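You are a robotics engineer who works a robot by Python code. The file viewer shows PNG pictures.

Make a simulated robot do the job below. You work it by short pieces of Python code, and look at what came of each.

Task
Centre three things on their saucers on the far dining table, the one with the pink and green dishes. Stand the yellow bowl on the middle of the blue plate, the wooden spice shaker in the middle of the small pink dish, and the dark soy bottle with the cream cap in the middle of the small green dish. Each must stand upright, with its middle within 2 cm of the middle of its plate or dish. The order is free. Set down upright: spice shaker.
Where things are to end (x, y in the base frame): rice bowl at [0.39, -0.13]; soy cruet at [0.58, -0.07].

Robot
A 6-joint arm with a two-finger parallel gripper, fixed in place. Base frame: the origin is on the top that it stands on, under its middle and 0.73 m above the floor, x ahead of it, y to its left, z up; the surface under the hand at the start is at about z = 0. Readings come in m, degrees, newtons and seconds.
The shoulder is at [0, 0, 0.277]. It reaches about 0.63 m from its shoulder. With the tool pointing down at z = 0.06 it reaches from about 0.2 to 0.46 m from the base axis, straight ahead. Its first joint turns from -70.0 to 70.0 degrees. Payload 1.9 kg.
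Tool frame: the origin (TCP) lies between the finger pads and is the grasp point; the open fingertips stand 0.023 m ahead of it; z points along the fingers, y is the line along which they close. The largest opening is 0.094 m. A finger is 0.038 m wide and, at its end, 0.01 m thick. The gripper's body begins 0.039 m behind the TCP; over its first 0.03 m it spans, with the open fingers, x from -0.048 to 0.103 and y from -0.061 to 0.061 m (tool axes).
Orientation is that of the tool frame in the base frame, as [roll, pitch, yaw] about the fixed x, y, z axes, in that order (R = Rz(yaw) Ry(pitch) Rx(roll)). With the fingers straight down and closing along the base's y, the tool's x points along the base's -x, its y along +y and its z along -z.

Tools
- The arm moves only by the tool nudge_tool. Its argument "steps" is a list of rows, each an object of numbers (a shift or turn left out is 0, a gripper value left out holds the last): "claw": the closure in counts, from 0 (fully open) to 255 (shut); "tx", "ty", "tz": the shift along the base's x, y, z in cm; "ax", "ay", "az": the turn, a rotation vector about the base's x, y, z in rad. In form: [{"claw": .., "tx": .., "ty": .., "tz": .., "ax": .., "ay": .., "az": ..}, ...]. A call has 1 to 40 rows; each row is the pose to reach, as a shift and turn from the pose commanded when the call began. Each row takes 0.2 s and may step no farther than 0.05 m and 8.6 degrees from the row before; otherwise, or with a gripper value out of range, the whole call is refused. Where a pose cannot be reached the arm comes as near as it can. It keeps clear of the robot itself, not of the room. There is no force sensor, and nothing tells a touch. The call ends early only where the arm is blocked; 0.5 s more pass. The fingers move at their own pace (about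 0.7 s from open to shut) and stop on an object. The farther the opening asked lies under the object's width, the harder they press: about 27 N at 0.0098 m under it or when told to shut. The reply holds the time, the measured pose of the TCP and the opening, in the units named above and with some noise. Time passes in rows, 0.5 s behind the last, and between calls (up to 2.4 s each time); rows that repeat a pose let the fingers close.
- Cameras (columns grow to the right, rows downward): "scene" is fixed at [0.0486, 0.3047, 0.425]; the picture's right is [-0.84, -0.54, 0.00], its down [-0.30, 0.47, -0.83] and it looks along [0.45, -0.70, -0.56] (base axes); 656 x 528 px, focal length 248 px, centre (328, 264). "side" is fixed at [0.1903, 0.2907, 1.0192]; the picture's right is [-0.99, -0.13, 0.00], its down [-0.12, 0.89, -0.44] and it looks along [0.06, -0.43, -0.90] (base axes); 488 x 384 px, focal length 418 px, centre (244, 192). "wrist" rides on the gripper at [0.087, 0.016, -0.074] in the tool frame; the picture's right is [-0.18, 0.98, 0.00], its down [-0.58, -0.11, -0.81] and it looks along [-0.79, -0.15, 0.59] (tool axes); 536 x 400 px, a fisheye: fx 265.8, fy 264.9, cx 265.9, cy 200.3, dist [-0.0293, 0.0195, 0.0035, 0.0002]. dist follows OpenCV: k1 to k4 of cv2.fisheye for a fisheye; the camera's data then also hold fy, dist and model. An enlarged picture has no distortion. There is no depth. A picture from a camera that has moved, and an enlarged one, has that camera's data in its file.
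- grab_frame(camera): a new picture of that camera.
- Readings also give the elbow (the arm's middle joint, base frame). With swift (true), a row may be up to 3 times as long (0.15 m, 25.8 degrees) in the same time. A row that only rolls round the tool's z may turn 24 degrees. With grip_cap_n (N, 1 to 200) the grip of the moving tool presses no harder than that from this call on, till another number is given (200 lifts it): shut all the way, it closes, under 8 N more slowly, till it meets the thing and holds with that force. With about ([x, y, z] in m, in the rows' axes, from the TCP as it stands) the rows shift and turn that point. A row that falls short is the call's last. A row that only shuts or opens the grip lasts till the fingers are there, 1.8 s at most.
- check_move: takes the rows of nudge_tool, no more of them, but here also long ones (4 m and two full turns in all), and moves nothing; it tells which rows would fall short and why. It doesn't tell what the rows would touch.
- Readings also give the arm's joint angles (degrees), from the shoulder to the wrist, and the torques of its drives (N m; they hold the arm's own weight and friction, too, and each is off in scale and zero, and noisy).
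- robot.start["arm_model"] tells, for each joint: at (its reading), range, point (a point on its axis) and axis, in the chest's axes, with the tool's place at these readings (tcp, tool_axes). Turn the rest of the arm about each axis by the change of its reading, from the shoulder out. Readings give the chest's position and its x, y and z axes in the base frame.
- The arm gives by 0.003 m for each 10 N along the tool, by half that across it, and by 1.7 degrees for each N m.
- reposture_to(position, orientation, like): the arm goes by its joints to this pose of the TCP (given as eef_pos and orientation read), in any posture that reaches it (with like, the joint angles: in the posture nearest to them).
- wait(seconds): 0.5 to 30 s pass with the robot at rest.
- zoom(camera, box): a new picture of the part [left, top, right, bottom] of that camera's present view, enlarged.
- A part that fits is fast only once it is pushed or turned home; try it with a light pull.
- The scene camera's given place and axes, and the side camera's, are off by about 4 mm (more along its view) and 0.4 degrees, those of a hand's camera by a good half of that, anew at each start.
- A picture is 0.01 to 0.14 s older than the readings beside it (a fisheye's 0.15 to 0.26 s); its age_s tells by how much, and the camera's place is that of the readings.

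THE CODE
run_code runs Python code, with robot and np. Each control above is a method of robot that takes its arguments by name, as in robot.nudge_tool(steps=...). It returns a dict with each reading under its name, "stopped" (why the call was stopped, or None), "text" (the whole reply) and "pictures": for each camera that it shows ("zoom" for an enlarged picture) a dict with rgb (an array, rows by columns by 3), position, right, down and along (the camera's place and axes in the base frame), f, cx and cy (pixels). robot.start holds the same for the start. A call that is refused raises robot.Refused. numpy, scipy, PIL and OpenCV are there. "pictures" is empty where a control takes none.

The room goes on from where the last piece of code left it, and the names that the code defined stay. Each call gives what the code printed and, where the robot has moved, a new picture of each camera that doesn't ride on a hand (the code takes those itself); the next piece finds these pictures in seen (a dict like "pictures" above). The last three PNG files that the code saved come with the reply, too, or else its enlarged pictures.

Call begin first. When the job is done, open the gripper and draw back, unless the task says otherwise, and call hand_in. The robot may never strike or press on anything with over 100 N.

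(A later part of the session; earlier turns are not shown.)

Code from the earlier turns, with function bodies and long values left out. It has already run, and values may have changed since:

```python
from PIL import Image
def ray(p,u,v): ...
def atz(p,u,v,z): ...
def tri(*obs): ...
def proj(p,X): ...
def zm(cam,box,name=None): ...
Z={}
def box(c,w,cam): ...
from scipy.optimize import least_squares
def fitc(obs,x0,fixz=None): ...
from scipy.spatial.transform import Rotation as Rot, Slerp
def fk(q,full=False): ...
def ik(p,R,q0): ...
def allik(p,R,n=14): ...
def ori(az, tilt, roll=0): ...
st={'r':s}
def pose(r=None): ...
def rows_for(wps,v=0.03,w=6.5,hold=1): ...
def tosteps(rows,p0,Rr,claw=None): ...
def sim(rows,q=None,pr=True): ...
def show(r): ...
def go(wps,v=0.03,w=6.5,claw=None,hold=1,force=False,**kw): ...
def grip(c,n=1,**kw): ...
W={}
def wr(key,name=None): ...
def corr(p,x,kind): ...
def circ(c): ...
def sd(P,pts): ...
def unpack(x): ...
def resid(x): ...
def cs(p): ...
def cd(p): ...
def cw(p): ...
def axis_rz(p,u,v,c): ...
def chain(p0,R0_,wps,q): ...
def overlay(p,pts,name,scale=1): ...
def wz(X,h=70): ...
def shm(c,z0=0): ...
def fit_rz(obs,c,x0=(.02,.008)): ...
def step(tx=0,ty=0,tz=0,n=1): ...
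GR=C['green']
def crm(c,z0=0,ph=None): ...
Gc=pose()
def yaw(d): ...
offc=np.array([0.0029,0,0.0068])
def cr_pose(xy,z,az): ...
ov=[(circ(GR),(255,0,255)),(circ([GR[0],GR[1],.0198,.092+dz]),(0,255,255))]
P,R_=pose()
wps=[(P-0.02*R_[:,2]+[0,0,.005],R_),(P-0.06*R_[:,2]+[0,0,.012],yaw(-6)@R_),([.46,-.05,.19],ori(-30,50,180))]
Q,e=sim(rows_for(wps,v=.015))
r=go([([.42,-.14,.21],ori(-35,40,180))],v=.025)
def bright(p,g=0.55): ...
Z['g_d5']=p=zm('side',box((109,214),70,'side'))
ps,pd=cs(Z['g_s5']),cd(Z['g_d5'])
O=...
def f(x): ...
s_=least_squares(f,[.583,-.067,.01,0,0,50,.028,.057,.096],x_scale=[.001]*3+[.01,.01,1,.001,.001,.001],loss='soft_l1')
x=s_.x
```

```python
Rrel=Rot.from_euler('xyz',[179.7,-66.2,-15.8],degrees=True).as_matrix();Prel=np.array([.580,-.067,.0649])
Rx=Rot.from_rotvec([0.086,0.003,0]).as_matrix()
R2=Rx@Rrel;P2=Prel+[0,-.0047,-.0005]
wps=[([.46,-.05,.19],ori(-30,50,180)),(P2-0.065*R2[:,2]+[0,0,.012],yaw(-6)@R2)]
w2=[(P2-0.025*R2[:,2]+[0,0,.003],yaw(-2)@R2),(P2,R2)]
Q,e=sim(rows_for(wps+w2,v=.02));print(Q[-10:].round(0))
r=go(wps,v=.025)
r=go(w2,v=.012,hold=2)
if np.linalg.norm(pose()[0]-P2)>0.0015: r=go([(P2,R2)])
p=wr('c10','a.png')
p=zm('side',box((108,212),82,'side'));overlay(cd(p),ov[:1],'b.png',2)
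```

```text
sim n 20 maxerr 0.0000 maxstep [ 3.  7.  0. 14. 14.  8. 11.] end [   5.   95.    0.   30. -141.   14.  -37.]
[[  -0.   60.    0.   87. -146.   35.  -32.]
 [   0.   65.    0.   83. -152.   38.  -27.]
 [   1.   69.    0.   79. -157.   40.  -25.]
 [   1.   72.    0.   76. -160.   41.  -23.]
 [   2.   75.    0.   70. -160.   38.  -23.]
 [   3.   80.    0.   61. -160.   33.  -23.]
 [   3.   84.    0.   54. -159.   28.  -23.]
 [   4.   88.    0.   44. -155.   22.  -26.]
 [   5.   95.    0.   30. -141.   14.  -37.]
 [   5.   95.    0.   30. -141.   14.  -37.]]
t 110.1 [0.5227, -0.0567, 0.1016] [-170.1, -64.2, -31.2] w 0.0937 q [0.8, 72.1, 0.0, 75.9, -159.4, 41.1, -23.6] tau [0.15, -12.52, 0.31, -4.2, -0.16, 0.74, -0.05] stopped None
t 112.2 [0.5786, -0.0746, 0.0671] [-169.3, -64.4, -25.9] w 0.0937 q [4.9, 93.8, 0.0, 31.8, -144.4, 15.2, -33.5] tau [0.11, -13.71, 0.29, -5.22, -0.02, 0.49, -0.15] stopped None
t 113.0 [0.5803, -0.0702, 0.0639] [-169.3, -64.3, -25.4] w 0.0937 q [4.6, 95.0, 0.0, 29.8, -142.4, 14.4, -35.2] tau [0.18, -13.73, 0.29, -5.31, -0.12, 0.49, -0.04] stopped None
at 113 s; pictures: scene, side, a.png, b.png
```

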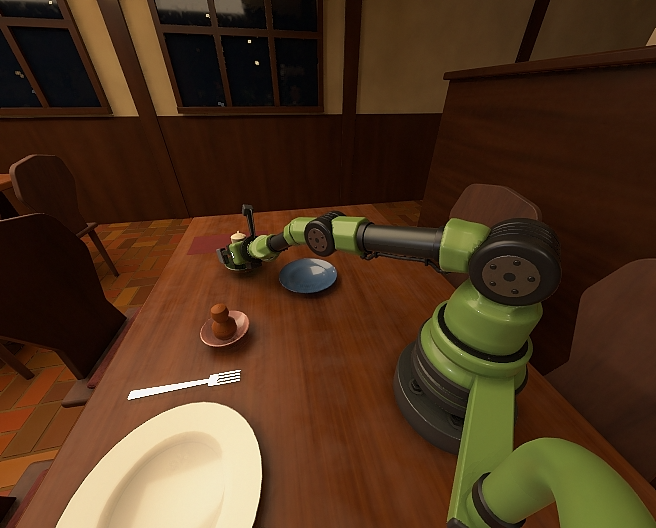

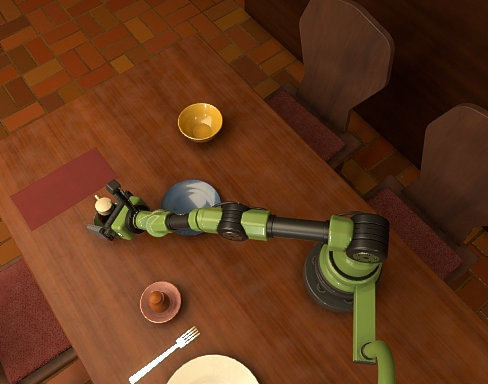

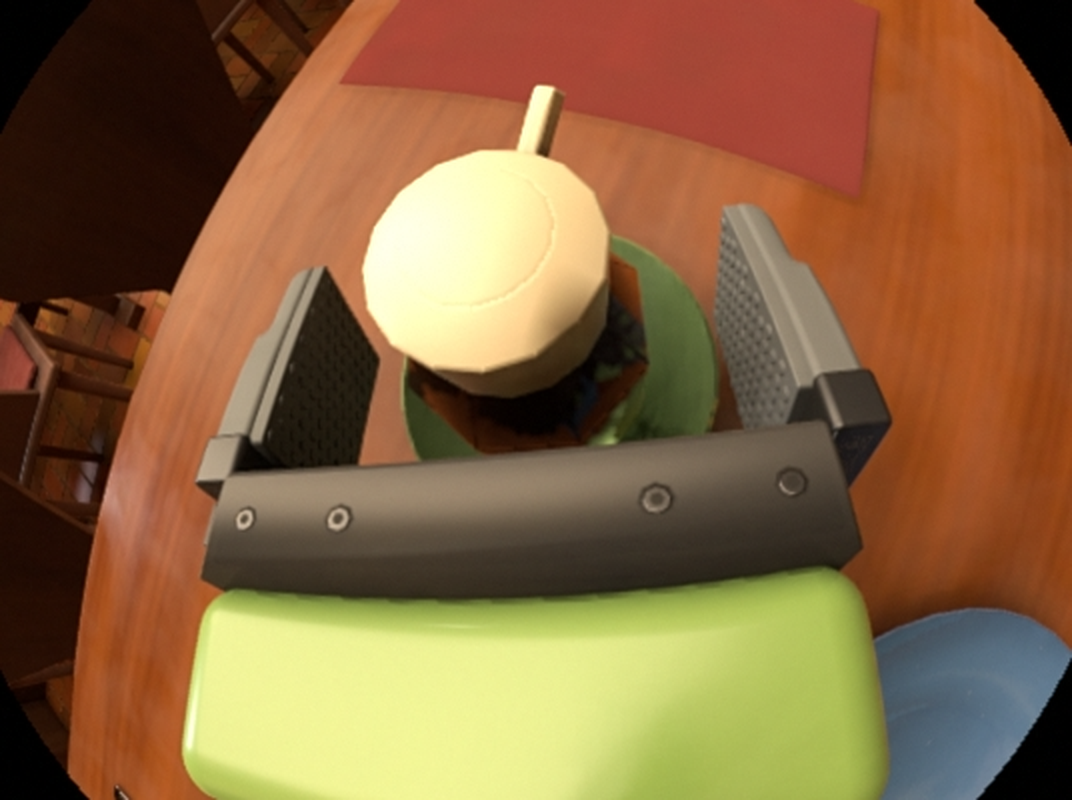

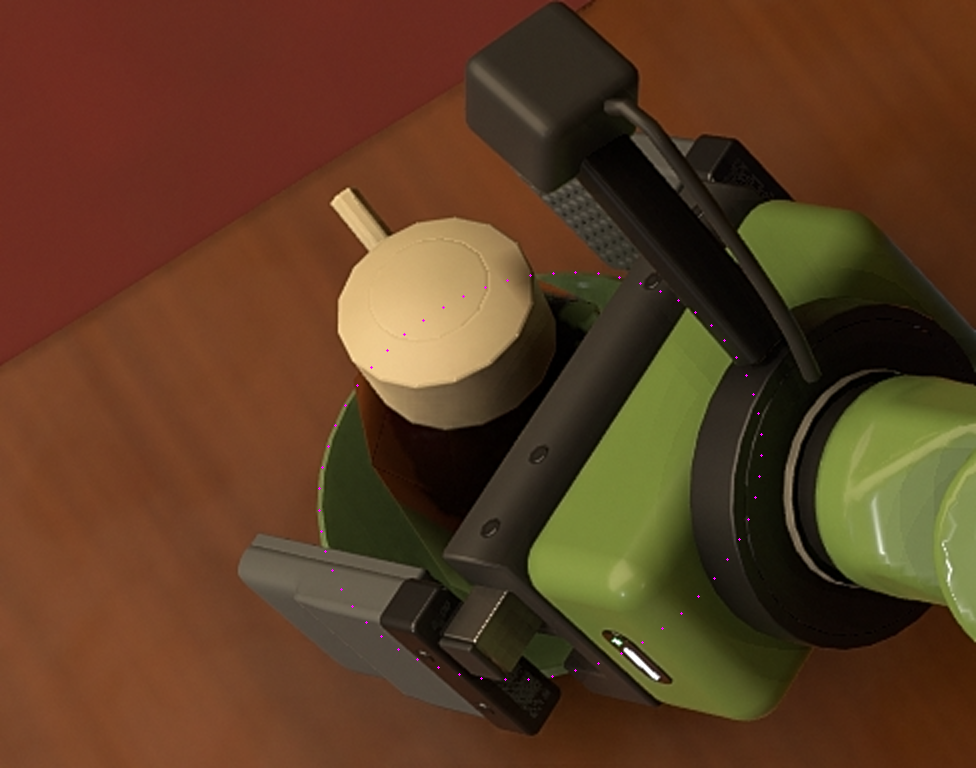

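```python
p=cw(W['c10']);pts=np.array([(402,390),(407,431),(418,459),(718,385),(716,360),(711,425),(700,312),(675,273),(645,249),(615,237)])/2
f=lambda x:sd(proj(p,circ([x[0],x[1],.0477,x[2]])),pts)
s_=least_squares(f,[.585,-.068,.026],x_scale=.001);print('dish by wrist',s_.x,np.std(s_.fun))
r=grip(80,1);r=grip(255,3)
G2=pose()
# cruet base centre in the tool, from the first grasp
Lb=Gc[1].T@np.array([0,0,-Gc[0][2]-0.001])+offc
print('base now',G2[0]+G2[1]@Lb)
r=go([(G2[0]+[0,0,.009],G2[1]),(Prel+[0,-.003,.008],Rrel)],v=.006,w=2.5,hold=2)
print('base now',pose()[0]+pose()[1]@Lb)
p=wr('c11','a.png')
p=zm('side',box((108,212),82,'side'));overlay(cd(p),ov[:1],'b.png',2)
```

```text
dish by wrist [ 0.5866 -0.0697  0.0266] 0.3737137878607855
t 114.0 [0.5803, -0.0702, 0.0638] [-169.3, -64.3, -25.4] w 0.0648 q [4.6, 95.0, 0.0, 29.8, -142.5, 14.4, -35.1] tau [0.08, -14.37, 0.3, -4.9, -0.07, 0.57, -0.08] stopped None
t 115.0 [0.5803, -0.0704, 0.0638] [-169.3, -64.3, -25.4] w 0.0552 q [4.6, 95.0, 0.0, 29.8, -142.5, 14.3, -35.2] tau [-0.06, -14.27, 0.27, -4.84, -0.09, 0.56, -0.08] stopped None
base now [ 0.5872 -0.0675  0.0088]
t 116.5 [0.5805, -0.0696, 0.0731] [179.8, -66.0, -16.0] w 0.0552 q [3.6, 92.7, 0.0, 33.3, -139.0, 18.8, -44.2] tau [-0.04, -15.39, 0.33, -6.14, -0.07, 0.69, -0.16] stopped None
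base now [ 0.5874 -0.0715  0.0181]
at 117 s; pictures: scene, side, a.png, b.png
```

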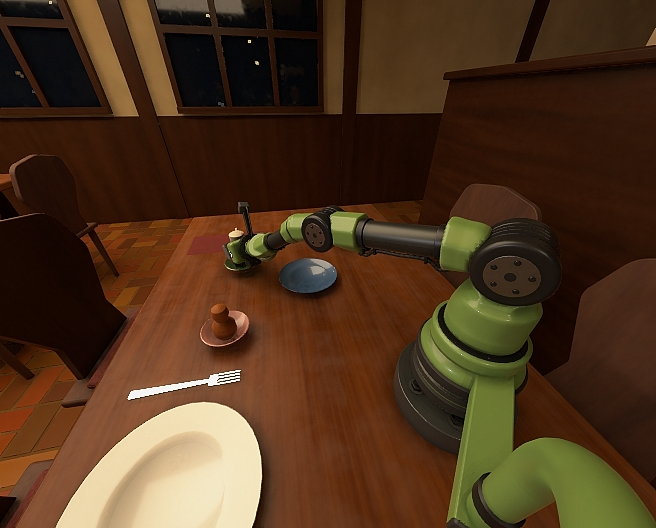

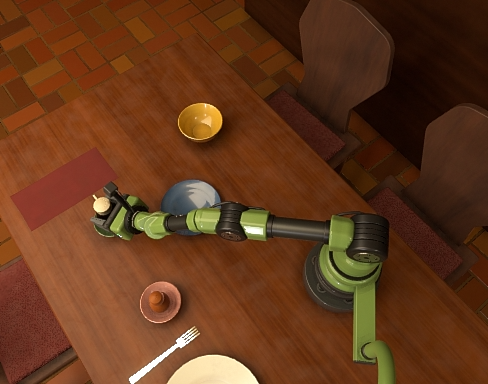

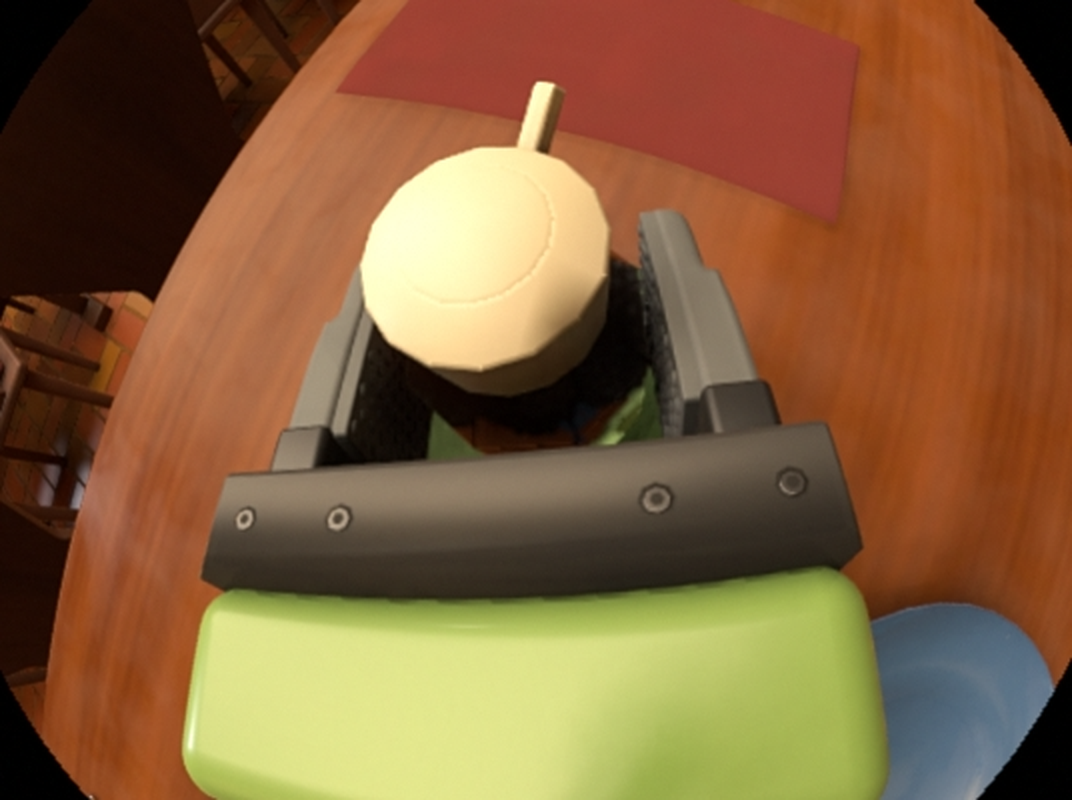

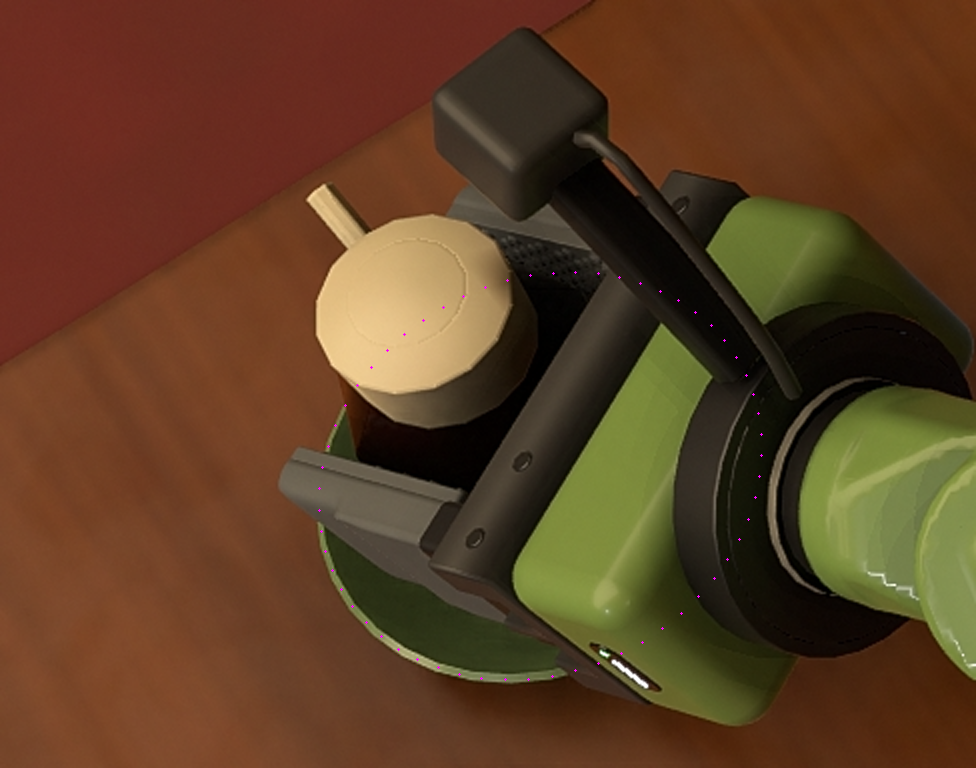

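```python
r=step(-0.0013,0.0008,-0.002,2)
r=step(0,0,-0.002,2)
base=r['joint torques'][1]
for i in range(8):
    r=step(tz=-0.0012,n=2);print('   base',pose()[0]+pose()[1]@Lb)
    if r['joint torques'][1]>base+1.0 : break
p=wr('c12','a.png')
p=zm('side',box((108,212),82,'side'));overlay(cd(p),ov[:1],'b.png',2)
```

```text
t 117.2 [0.5783, -0.0693, 0.0718] [179.8, -66.0, -16.0] w 0.0552 q [3.5, 92.4, 0.0, 34.5, -141.3, 19.5, -42.1] tau [-0.02, -16.57, 0.33, -5.41, -0.2, 0.85, -0.04] stopped None
t 117.7 [0.5773, -0.0687, 0.0688] [179.8, -66.0, -16.0] w 0.0552 q [3.5, 93.1, 0.0, 33.7, -140.8, 19.4, -42.5] tau [0.08, -15.28, 0.23, -6.14, -0.07, 0.7, -0.14] stopped None
t 118.3 [0.5783, -0.0702, 0.069] [179.8, -66.0, -16.0] w 0.0552 q [3.5, 93.4, 0.0, 33.3, -140.7, 19.3, -42.7] tau [0.1, -15.31, 0.3, -6.01, -0.07, 0.68, -0.15] stopped None
   base [ 0.5852 -0.0721  0.014 ]
t 118.7 [0.5782, -0.0702, 0.0686] [179.8, -66.0, -16.0] w 0.0552 q [3.5, 93.5, 0.0, 33.2, -140.6, 19.3, -42.7] tau [0.12, -15.3, 0.26, -6.08, -0.2, 0.77, -0.03] stopped None
   base [ 0.5851 -0.0721  0.0136]
t 119.4 [0.5778, -0.0693, 0.0646] [179.9, -66.0, -16.1] w 0.0552 q [3.5, 94.5, 0.0, 31.5, -138.9, 18.8, -44.2] tau [0.3, -15.06, 0.31, -5.95, -0.1, 0.65, -0.14] stopped None
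   base [ 0.5847 -0.0711  0.0096]
t 120.0 [0.5781, -0.0693, 0.0642] [179.9, -66.1, -16.1] w 0.0552 q [3.5, 94.8, 0.0, 31.0, -138.4, 18.7, -44.7] tau [0.28, -13.32, 0.28, -5.02, -0.02, 0.47, -0.13] stopped None
   base [ 0.5851 -0.0712  0.0092]
at 120 s; pictures: scene, side, a.png, b.png
```

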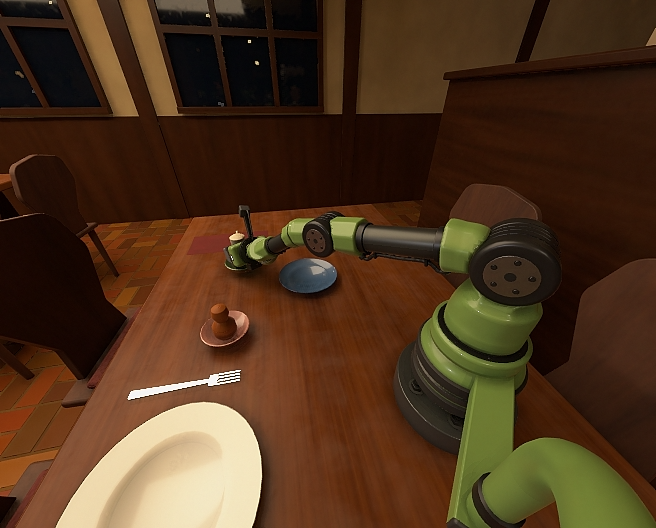

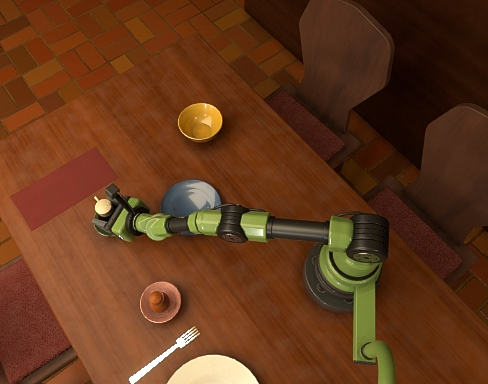

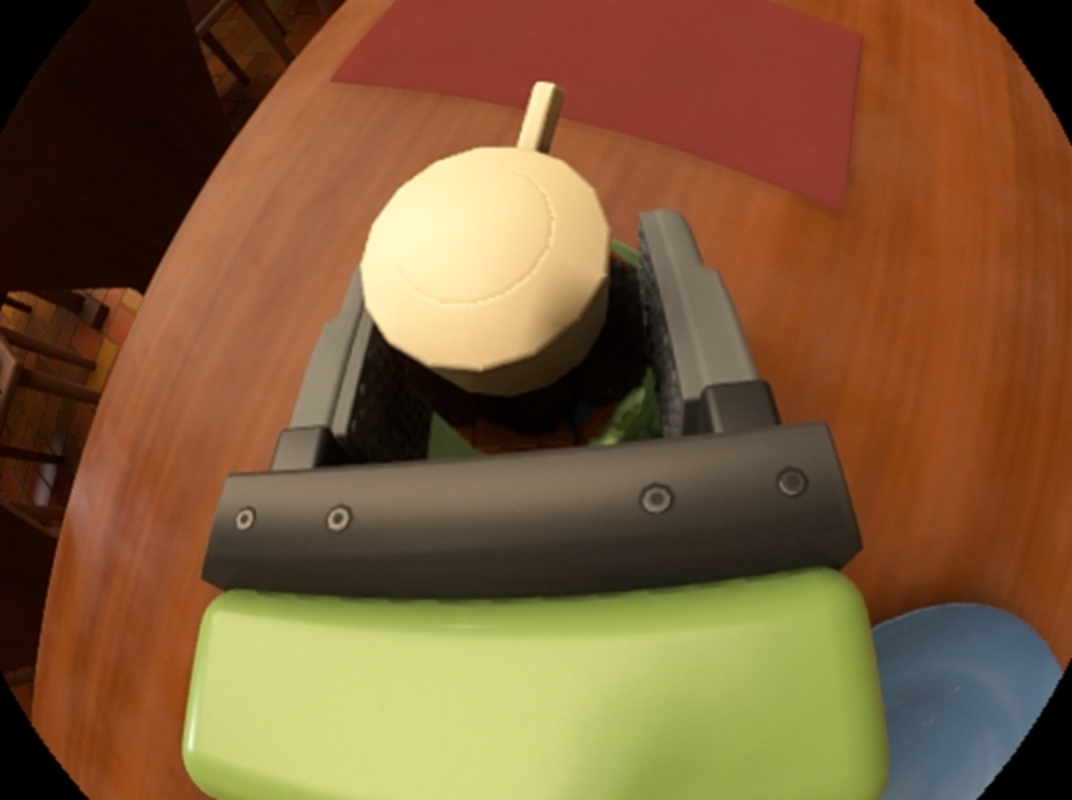

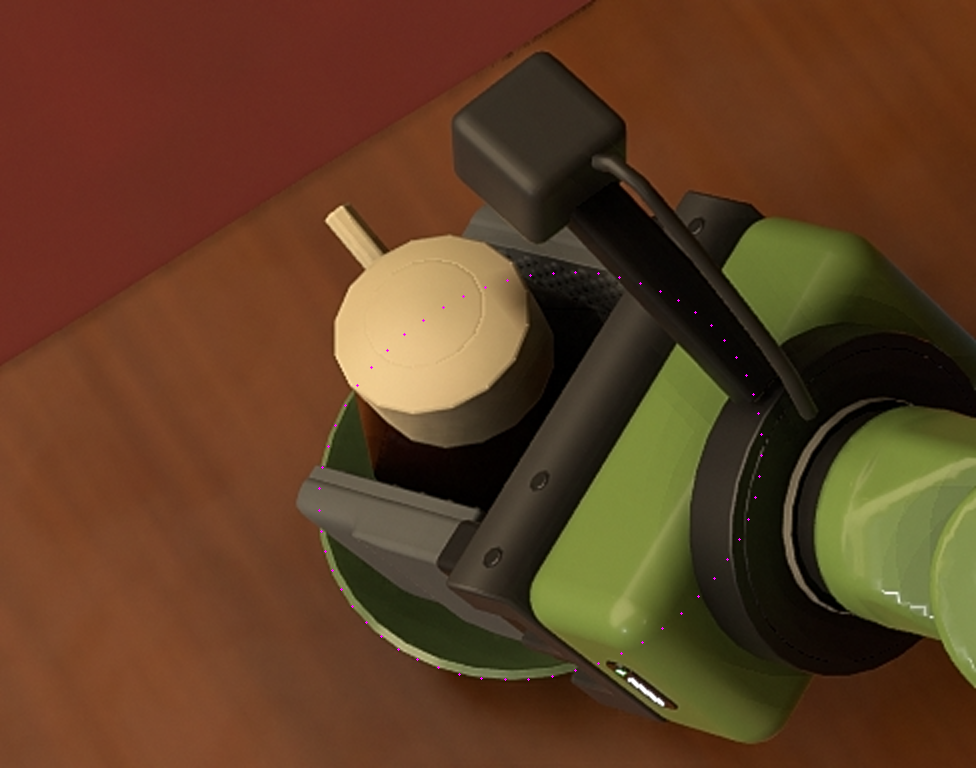

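```python
r=robot.nudge_tool(steps=[{'claw':c} for c in (100,85,55,20,0)]);st['r']=r;show(r)
r=robot.wait(seconds=1);st['r']=r
p=wr('c13','a.png')
p=zm('side',box((108,212),82,'side'));overlay(cd(p),ov[:1],'b.png',2)
```

```text
t 121.7 [0.5795, -0.0691, 0.0649] [179.8, -66.0, -16.0] w 0.0939 q [3.5, 94.9, 0.0, 30.9, -138.4, 18.7, -44.7] tau [0.05, -13.99, 0.28, -5.06, -0.07, 0.53, -0.11] stopped None
at 123 s; pictures: scene, side, a.png, b.png
```

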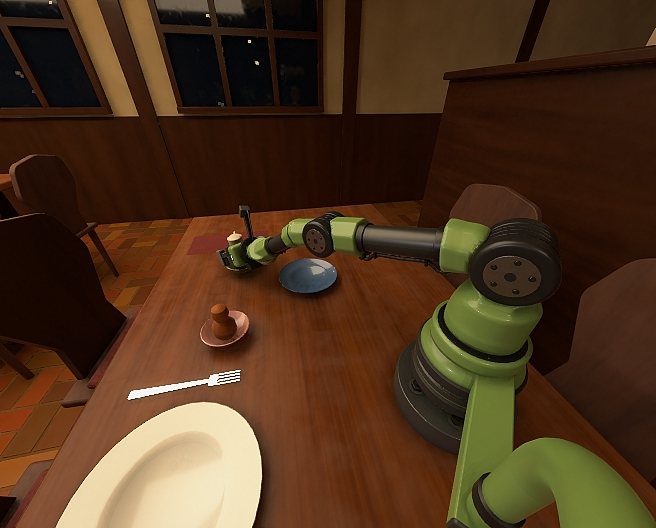

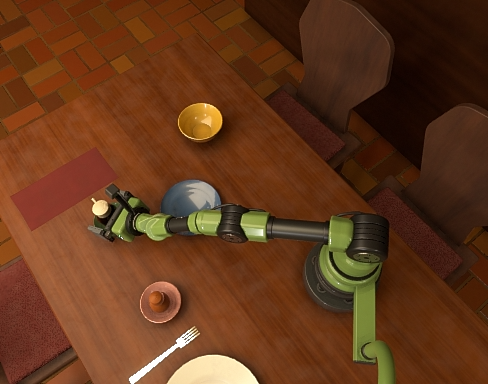

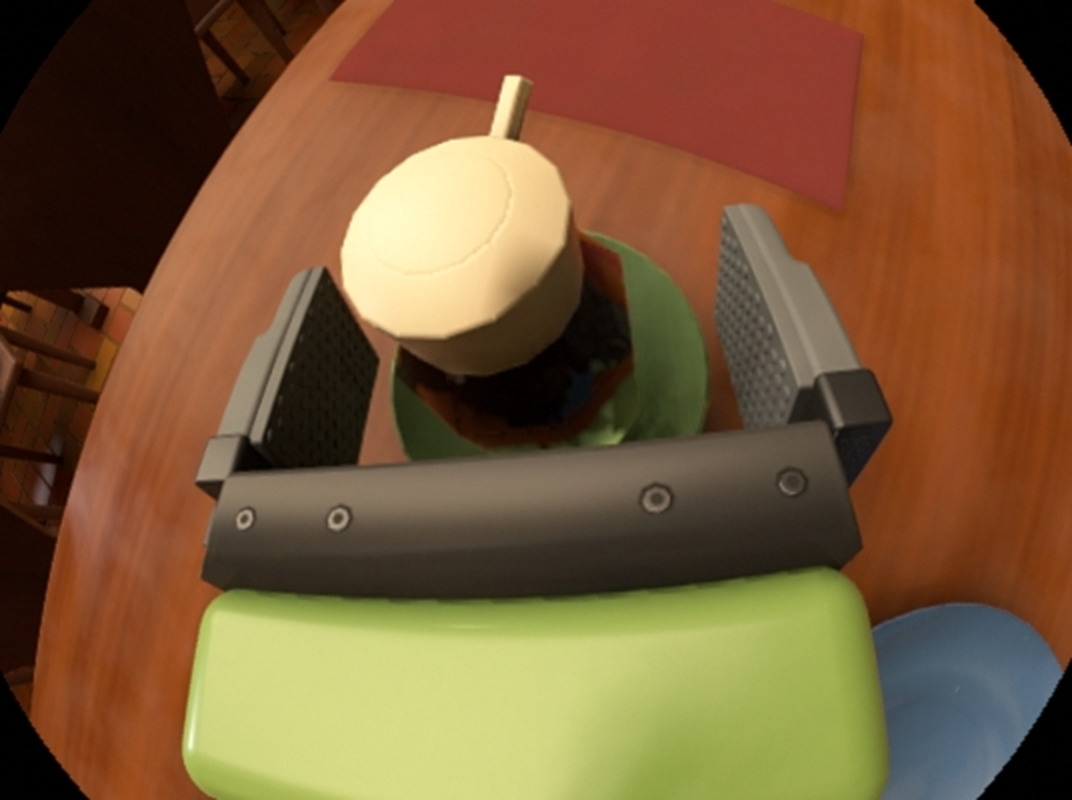

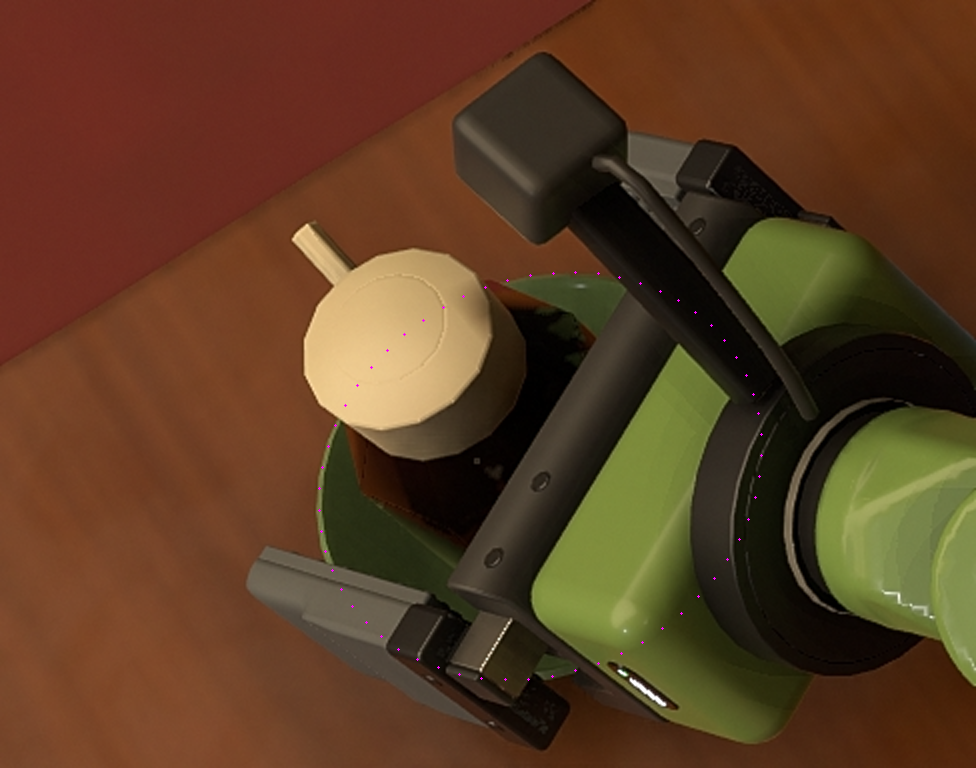

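```python
pd_=cd(p);pw=cw(W['c13'])
a=tri((pd_,424/2,313/2),(cw(W['c12']),474/2,233/2));b=tri((pd_,391/2,329/2),(pw,441/2,213/2));print(a,b)
dxy=atz(pd_,391/2,329/2,.105)-atz(pd_,424/2,313/2,.107);print(dxy, atz(pw,441/2,213/2,.105)-atz(cw(W['c12']),474/2,233/2,.107))
```

```text
(array([ 0.5867, -0.0699,  0.1055]), [0.002, 0.002]) (array([ 0.5927, -0.066 ,  0.1052]), [0.0022, 0.0022])
[ 0.0065  0.0035 -0.002 ] [ 0.0074  0.0039 -0.002 ]
at 123 s; pictures: none, as the robot has not moved
```

```python
ptsd=np.array([(390,390),(395,425),(409,459),(708,385),(706,355),(701,428),(690,308),(662,268),(630,246),(598,233)])/2
s_=least_squares(lambda x:sd(proj(pw,circ([x[0],x[1],.0477,.0266])),ptsd),[.585,-.068],x_scale=.001);DW=s_.x;print('dish by wrist',DW,np.std(s_.fun))
print('cap1',atz(cw(W['c8']),473/2,241/2,.1083),'cap2',atz(cw(W['c12']),474/2,233/2,.107))
ax=np.array([.0068,.0038,.096]);ax/=np.linalg.norm(ax)
P,R_=pose();h=R_[:,2].copy();h[2]=0;h/=np.linalg.norm(h);lft=np.cross([0,0,1],h)
R3=Rot.from_rotvec(-h*(ax@lft)).as_matrix()@R_;print('perp',R3[:,1]@ax)
P3=np.array([.5787,-.0692,.0642])+0.003*lft+0.001*h
r=go([(P3,R3)],hold=2)
wr('c14','a.png')
r=grip(80,1);r=grip(255,3)
G3=pose();wr('c15','b.png')
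ax_t=G3[1].T@ax
up=np.cross(ax,[0,0,1]);R4=Rot.from_rotvec(up).as_matrix()@G3[1]
print(R4@ax_t)
r=go([(G3[0]+[-.001,0,.008],G3[1]),(np.array([.577,-.068,.073]),R4)],v=.006,w=2.5,hold=2)
wr('c16','c.png')
```

```text
dish by wrist [ 0.5883 -0.0697] 0.38951198242484103
cap1 [ 0.5883 -0.0687  0.1083] cap2 [ 0.5879 -0.0708  0.107 ]
perp 0.0013284633112583745
t 123.7 [0.5797, -0.0675, 0.0641] [172.0, -65.7, -8.9] w 0.0939 q [2.7, 96.5, 0.0, 26.9, -126.6, 18.6, -59.1] tau [-0.01, -13.61, 0.33, -5.35, -0.06, 0.34, -0.15] stopped None
t 124.3 [0.5797, -0.0674, 0.064] [172.0, -65.7, -8.9] w 0.0639 q [2.7, 96.5, 0.0, 26.9, -126.6, 18.6, -59.1] tau [-0.01, -14.42, 0.29, -4.88, -0.14, 0.43, -0.08] stopped None
t 125.3 [0.5797, -0.0675, 0.064] [171.9, -65.7, -8.9] w 0.0553 q [2.7, 96.5, 0.0, 26.9, -126.6, 18.6, -59.1] tau [0.0, -14.15, 0.26, -4.91, -0.12, 0.41, -0.09] stopped None
[0.0001 0.     1.    ]
t 126.8 [0.5776, -0.0666, 0.0716] [-179.6, -69.4, -16.6] w 0.0553 q [3.1, 92.3, 0.0, 37.5, -152.5, 25.8, -33.7] tau [0.2, -16.25, 0.3, -5.34, -0.21, 0.93, -0.03] stopped None
at 127 s; pictures: scene, side, a.png, b.png, c.png
```

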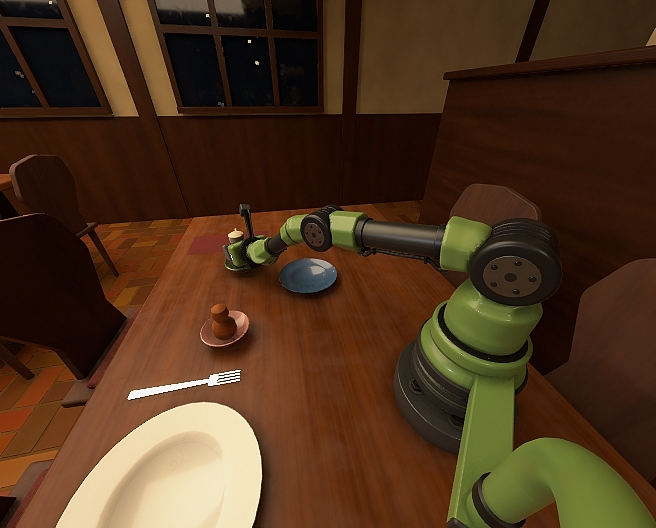

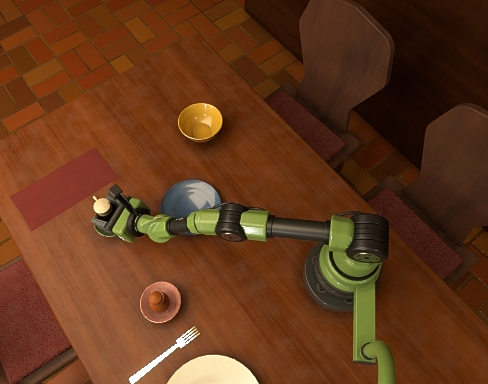

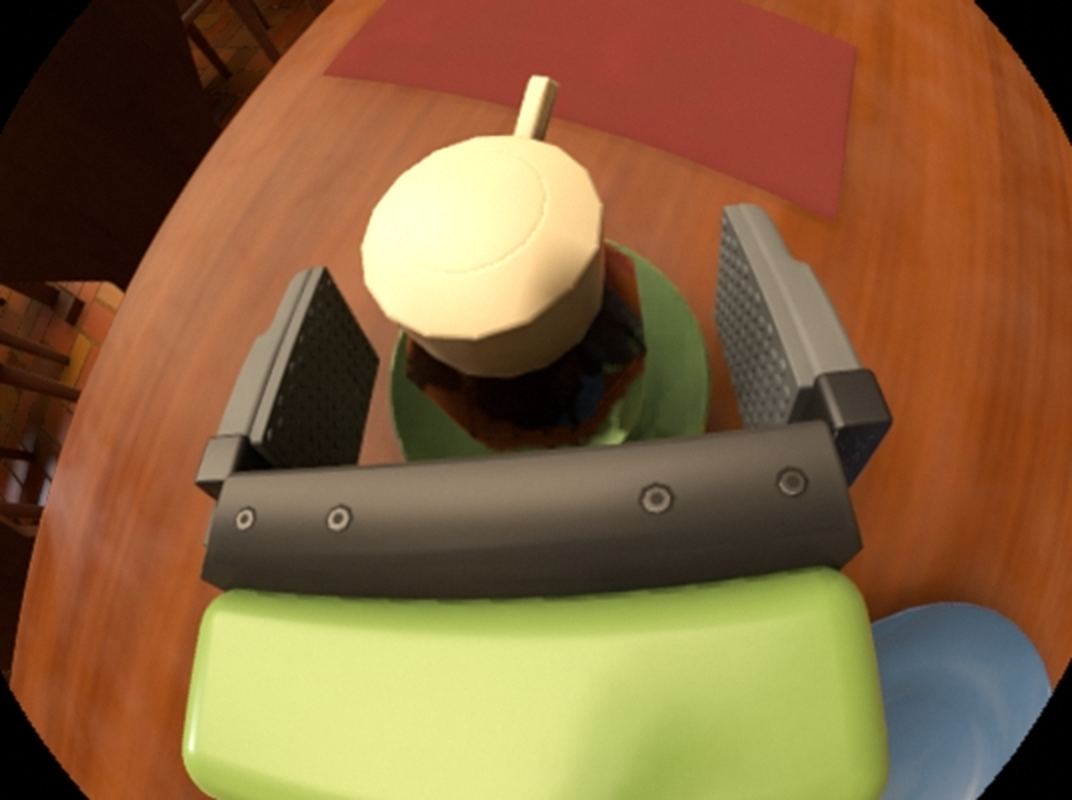

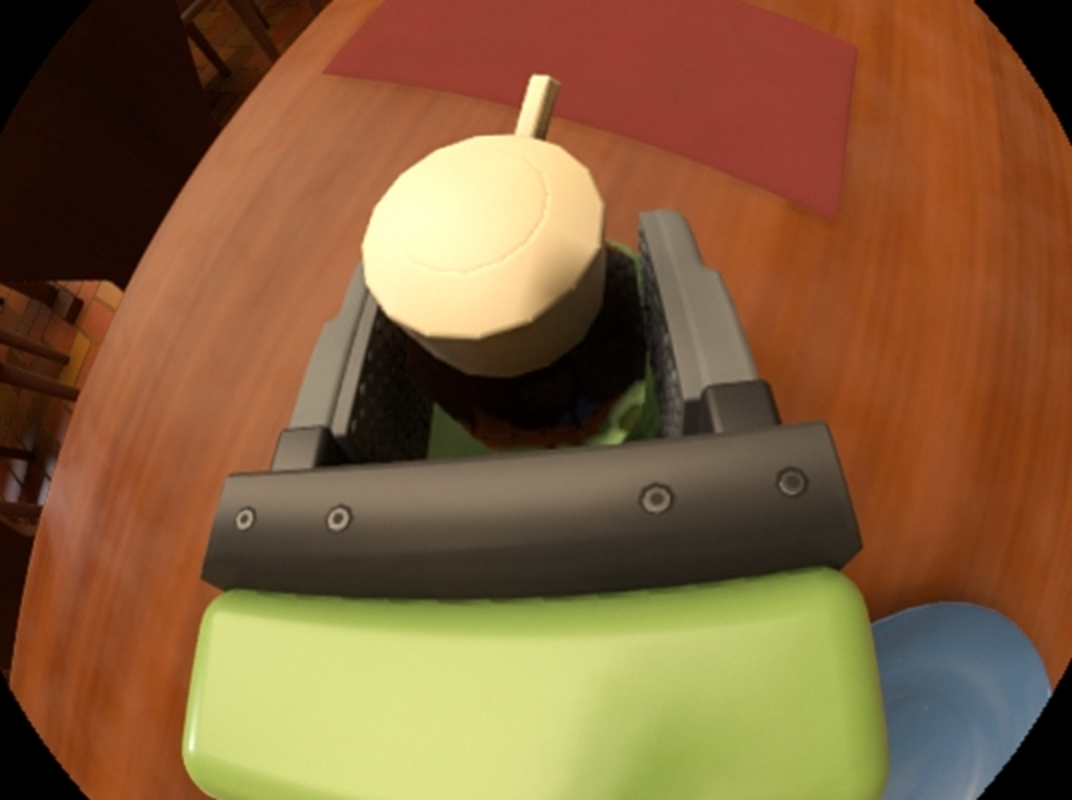

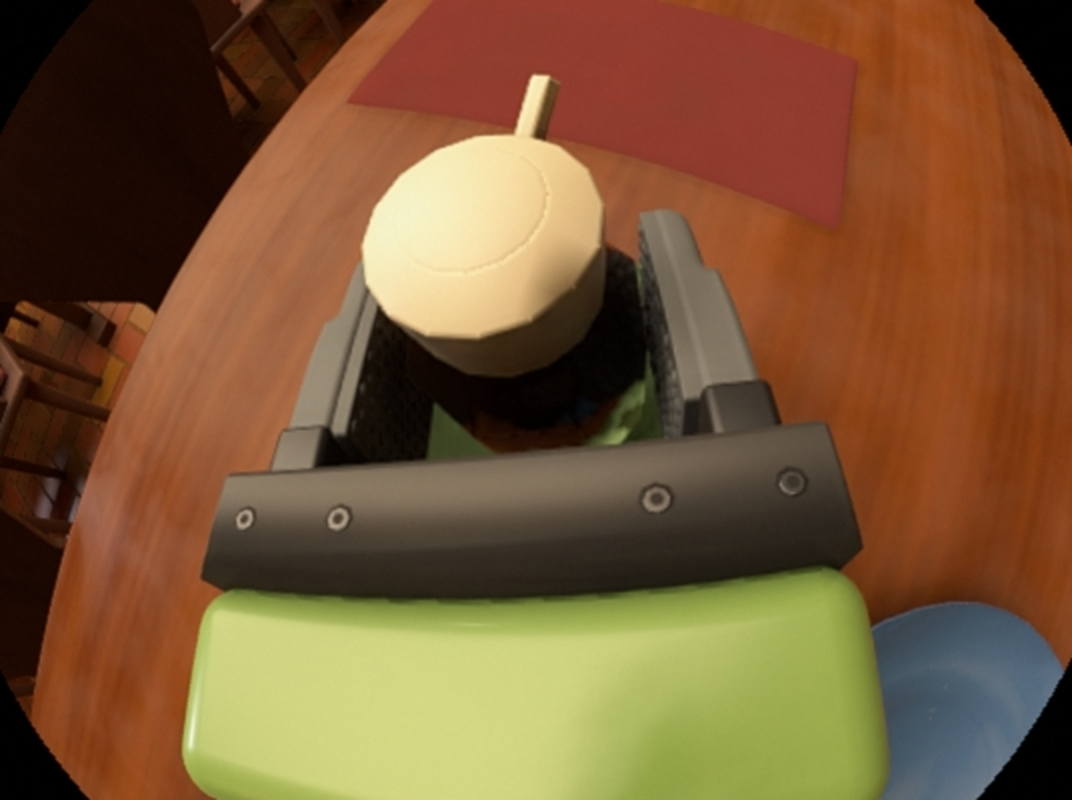

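```python
r=step(0,-0.0005,-0.004,2)
p=zm('side',box((108,212),82,'side'));overlay(cd(p),ov[:1],'b.png',2)
ps_=zm('scene',box((240,252),90,'scene'));overlay(cs(ps_),ov,'a.png')
```

```text
t 127.4 [0.5771, -0.0669, 0.0693] [-179.8, -69.4, -16.5] w 0.0553 q [3.1, 93.5, 0.0, 35.9, -151.9, 25.4, -34.2] tau [-0.01, -15.21, 0.31, -5.96, -0.08, 0.79, -0.15] stopped None
at 127 s; pictures: scene, side, b.png, a.png
```

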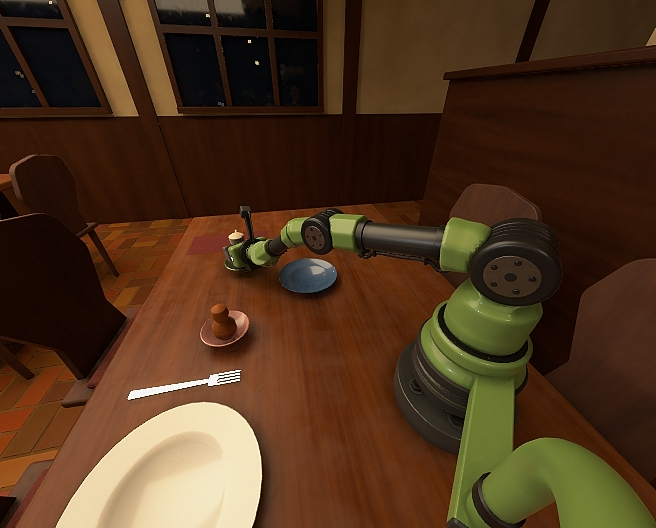

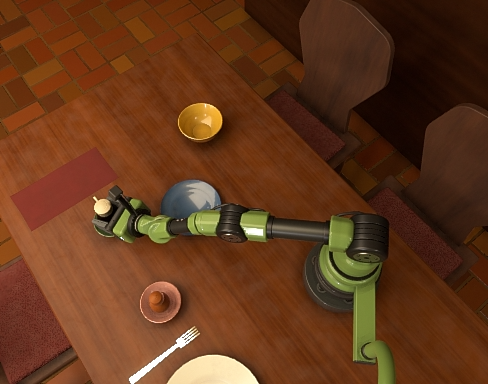

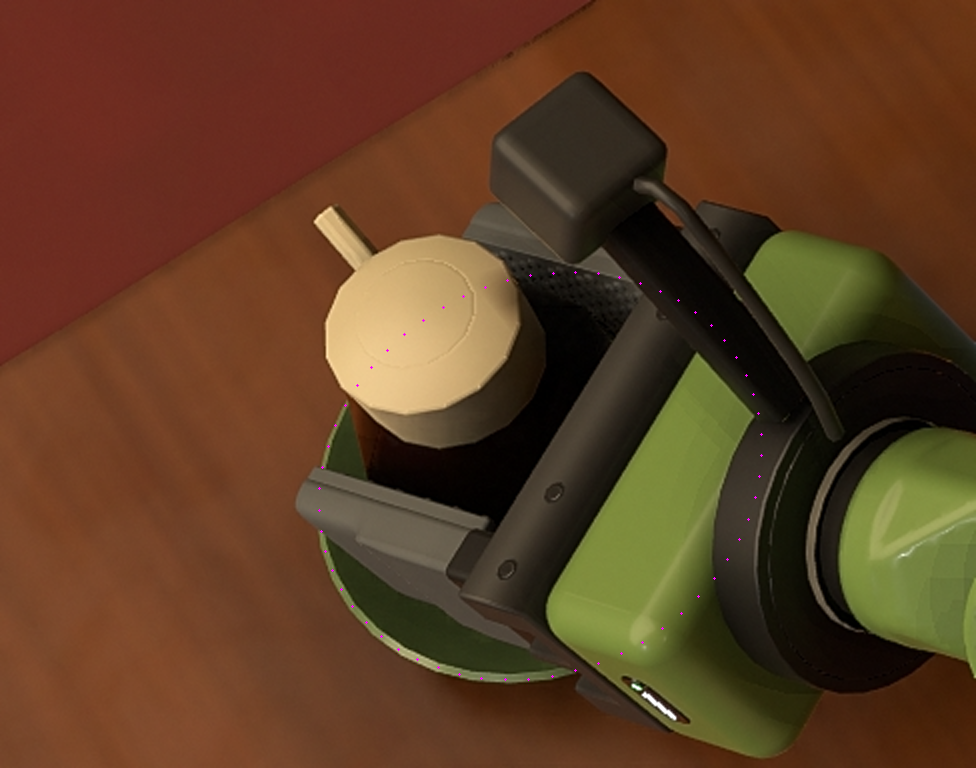

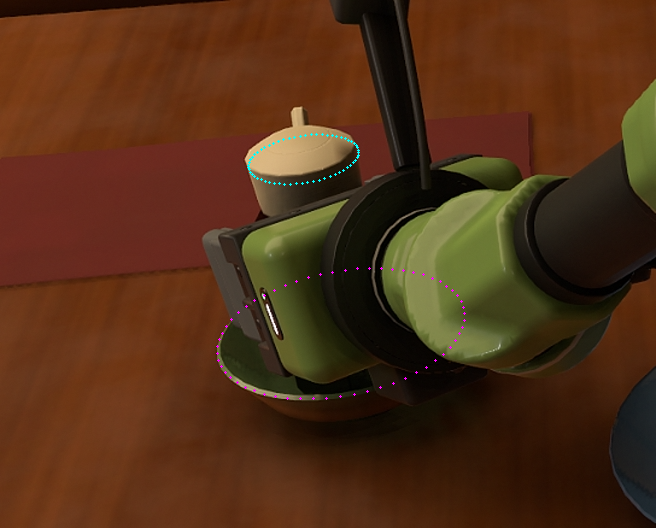

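```python
base=-15.25
r=step(0,-0.0005,-0.002,2)
for i in range(6):
    r=step(tz=-0.0012,n=2)
    if r['joint torques'][1]>base+1.2 : break
p1=zm('side',box((108,212),82,'side'));overlay(cd(p1),ov[:1],'a.png',2)
rows=[]
for k in range(20):
    a=k*np.pi/4;rad=0.15*(1-k/20)
    rows.append(dict(tx=float(rad*np.cos(a)),ty=float(rad*np.sin(a)),tz=-0.06))
rows+=[dict(tz=-0.06)]*2
r=robot.nudge_tool(steps=rows);st['r']=r;show(r)
p2=zm('side',box((108,212),82,'side'));overlay(cd(p2),ov[:1],'b.png',2)
wr('c17','c.png')
```

```text
t 128.3 [0.5774, -0.0686, 0.0658] [-179.8, -69.4, -16.5] w 0.0553 q [3.3, 94.2, 0.0, 34.9, -151.9, 25.0, -34.2] tau [-0.1, -15.19, 0.25, -6.06, -0.09, 0.79, -0.15] stopped None
t 128.7 [0.5775, -0.0683, 0.0658] [-179.9, -69.4, -16.4] w 0.0553 q [3.3, 94.3, 0.0, 34.8, -151.7, 25.0, -34.3] tau [-0.04, -15.73, 0.31, -5.69, -0.14, 0.87, -0.1] stopped None
t 129.2 [0.578, -0.0687, 0.0662] [-179.9, -69.5, -16.4] w 0.0553 q [3.3, 94.6, 0.0, 34.3, -151.5, 24.9, -34.5] tau [0.07, -14.63, 0.29, -5.76, -0.05, 0.77, -0.14] stopped None
t 129.8 [0.5775, -0.0674, 0.0635] [-179.8, -69.6, -16.4] w 0.0553 q [3.3, 95.1, 0.0, 33.5, -151.0, 24.6, -35.0] tau [0.35, -11.08, 0.32, -3.8, 0.07, 0.33, -0.12] stopped None
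t 134.2 [0.5772, -0.0673, 0.063] [-179.9, -69.5, -16.4] w 0.0553 q [3.2, 95.1, 0.0, 33.5, -150.9, 24.7, -35.0] tau [-0.07, -10.92, 0.25, -3.42, -0.03, 0.18, -0.08] stopped None
at 134 s; pictures: scene, side, a.png, b.png, c.png
```

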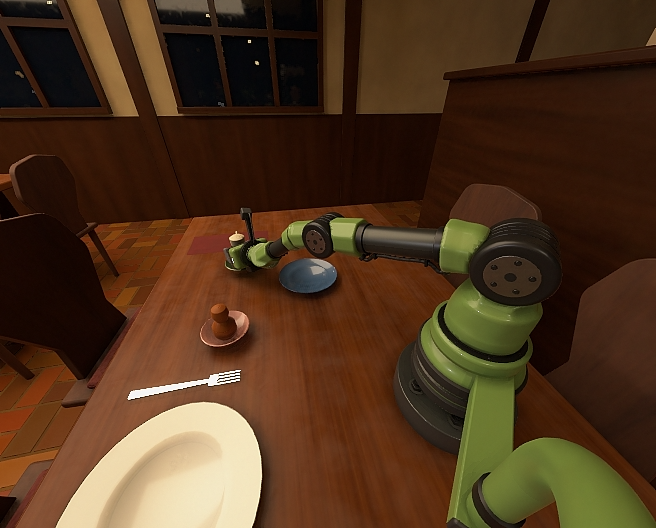

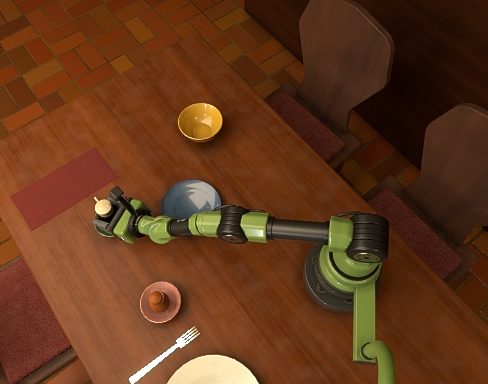

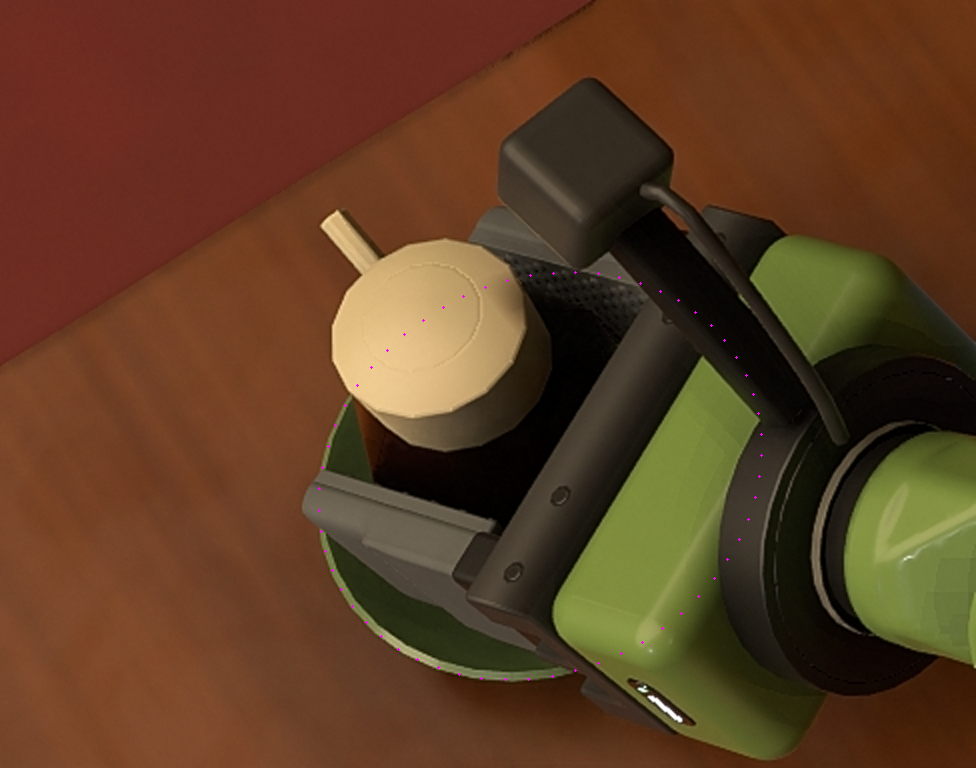

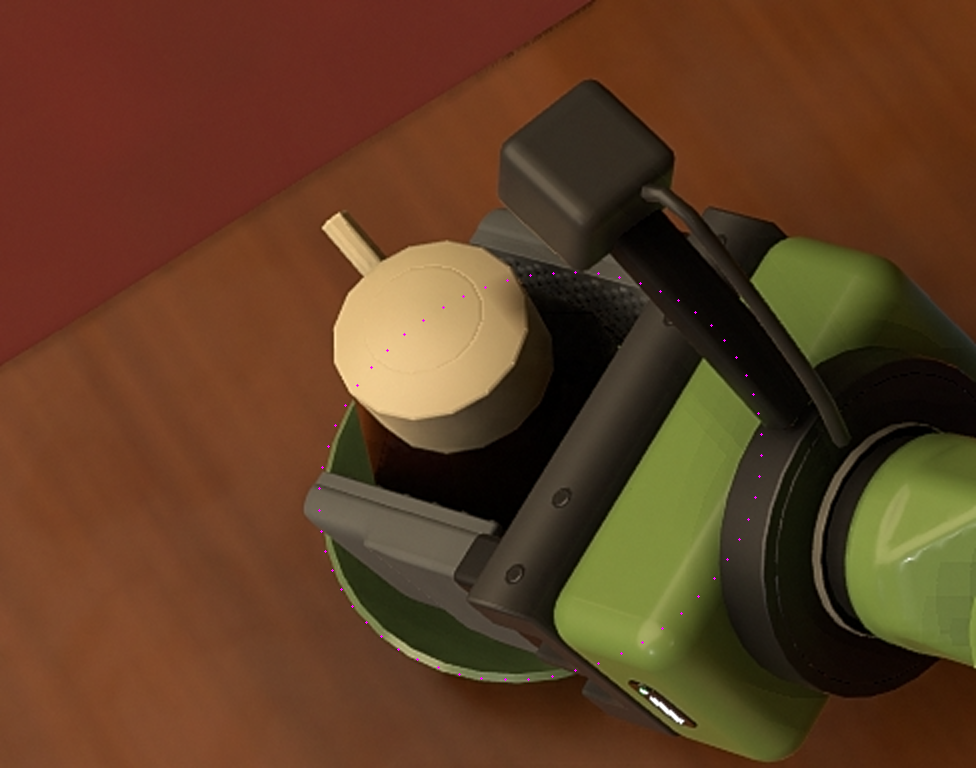

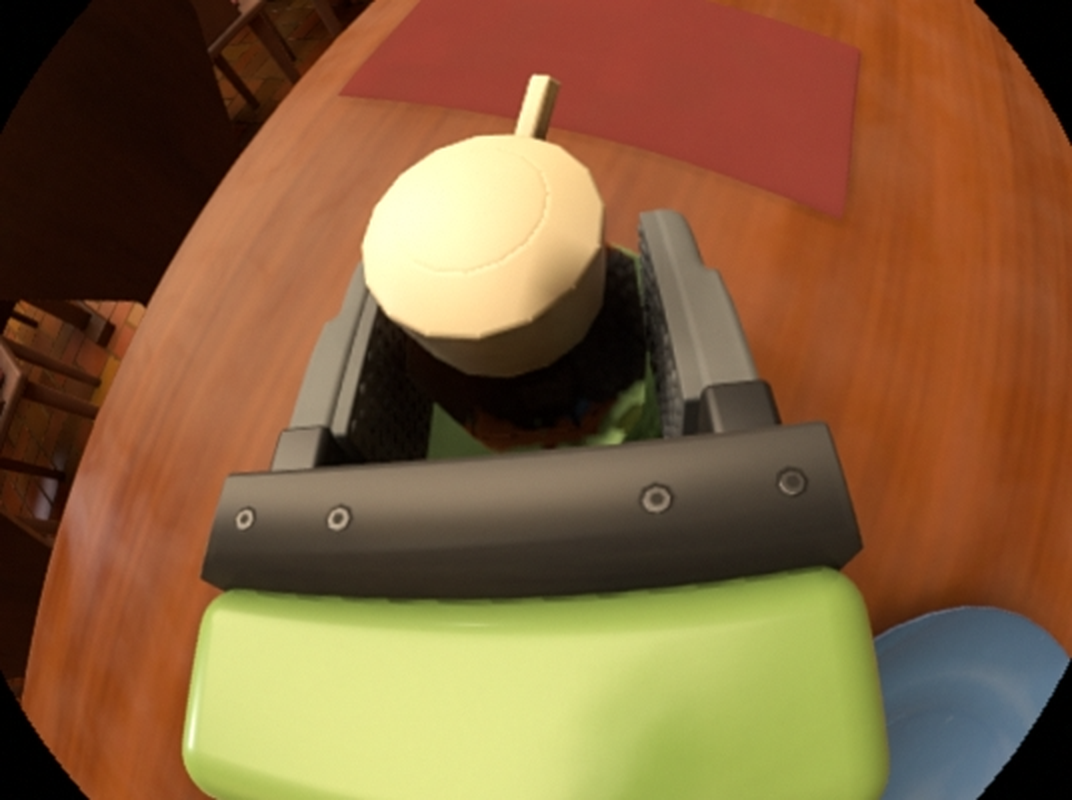

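```python
r=step(tz=0.0013,n=2)
r=robot.nudge_tool(steps=[{'claw':c} for c in (100,85,55,20,0)]);st['r']=r;show(r)
r=robot.wait(seconds=2);st['r']=r
p=wr('c18','a.png')
p=zm('side',box((108,212),82,'side'));overlay(cd(p),ov[:1],'b.png',2)
```

```text
t 134.7 [0.5772, -0.0673, 0.0631] [-179.8, -69.5, -16.4] w 0.0553 q [3.2, 95.1, 0.0, 33.6, -151.0, 24.7, -34.9] tau [-0.03, -12.9, 0.25, -3.86, -0.09, 0.38, -0.07] stopped None
t 136.7 [0.5773, -0.0674, 0.0629] [-179.9, -69.4, -16.3] w 0.0939 q [3.2, 95.2, 0.0, 33.6, -151.0, 24.7, -34.9] tau [0.03, -14.1, 0.26, -4.85, -0.11, 0.63, -0.1] stopped None
at 139 s; pictures: scene, side, a.png, b.png
```

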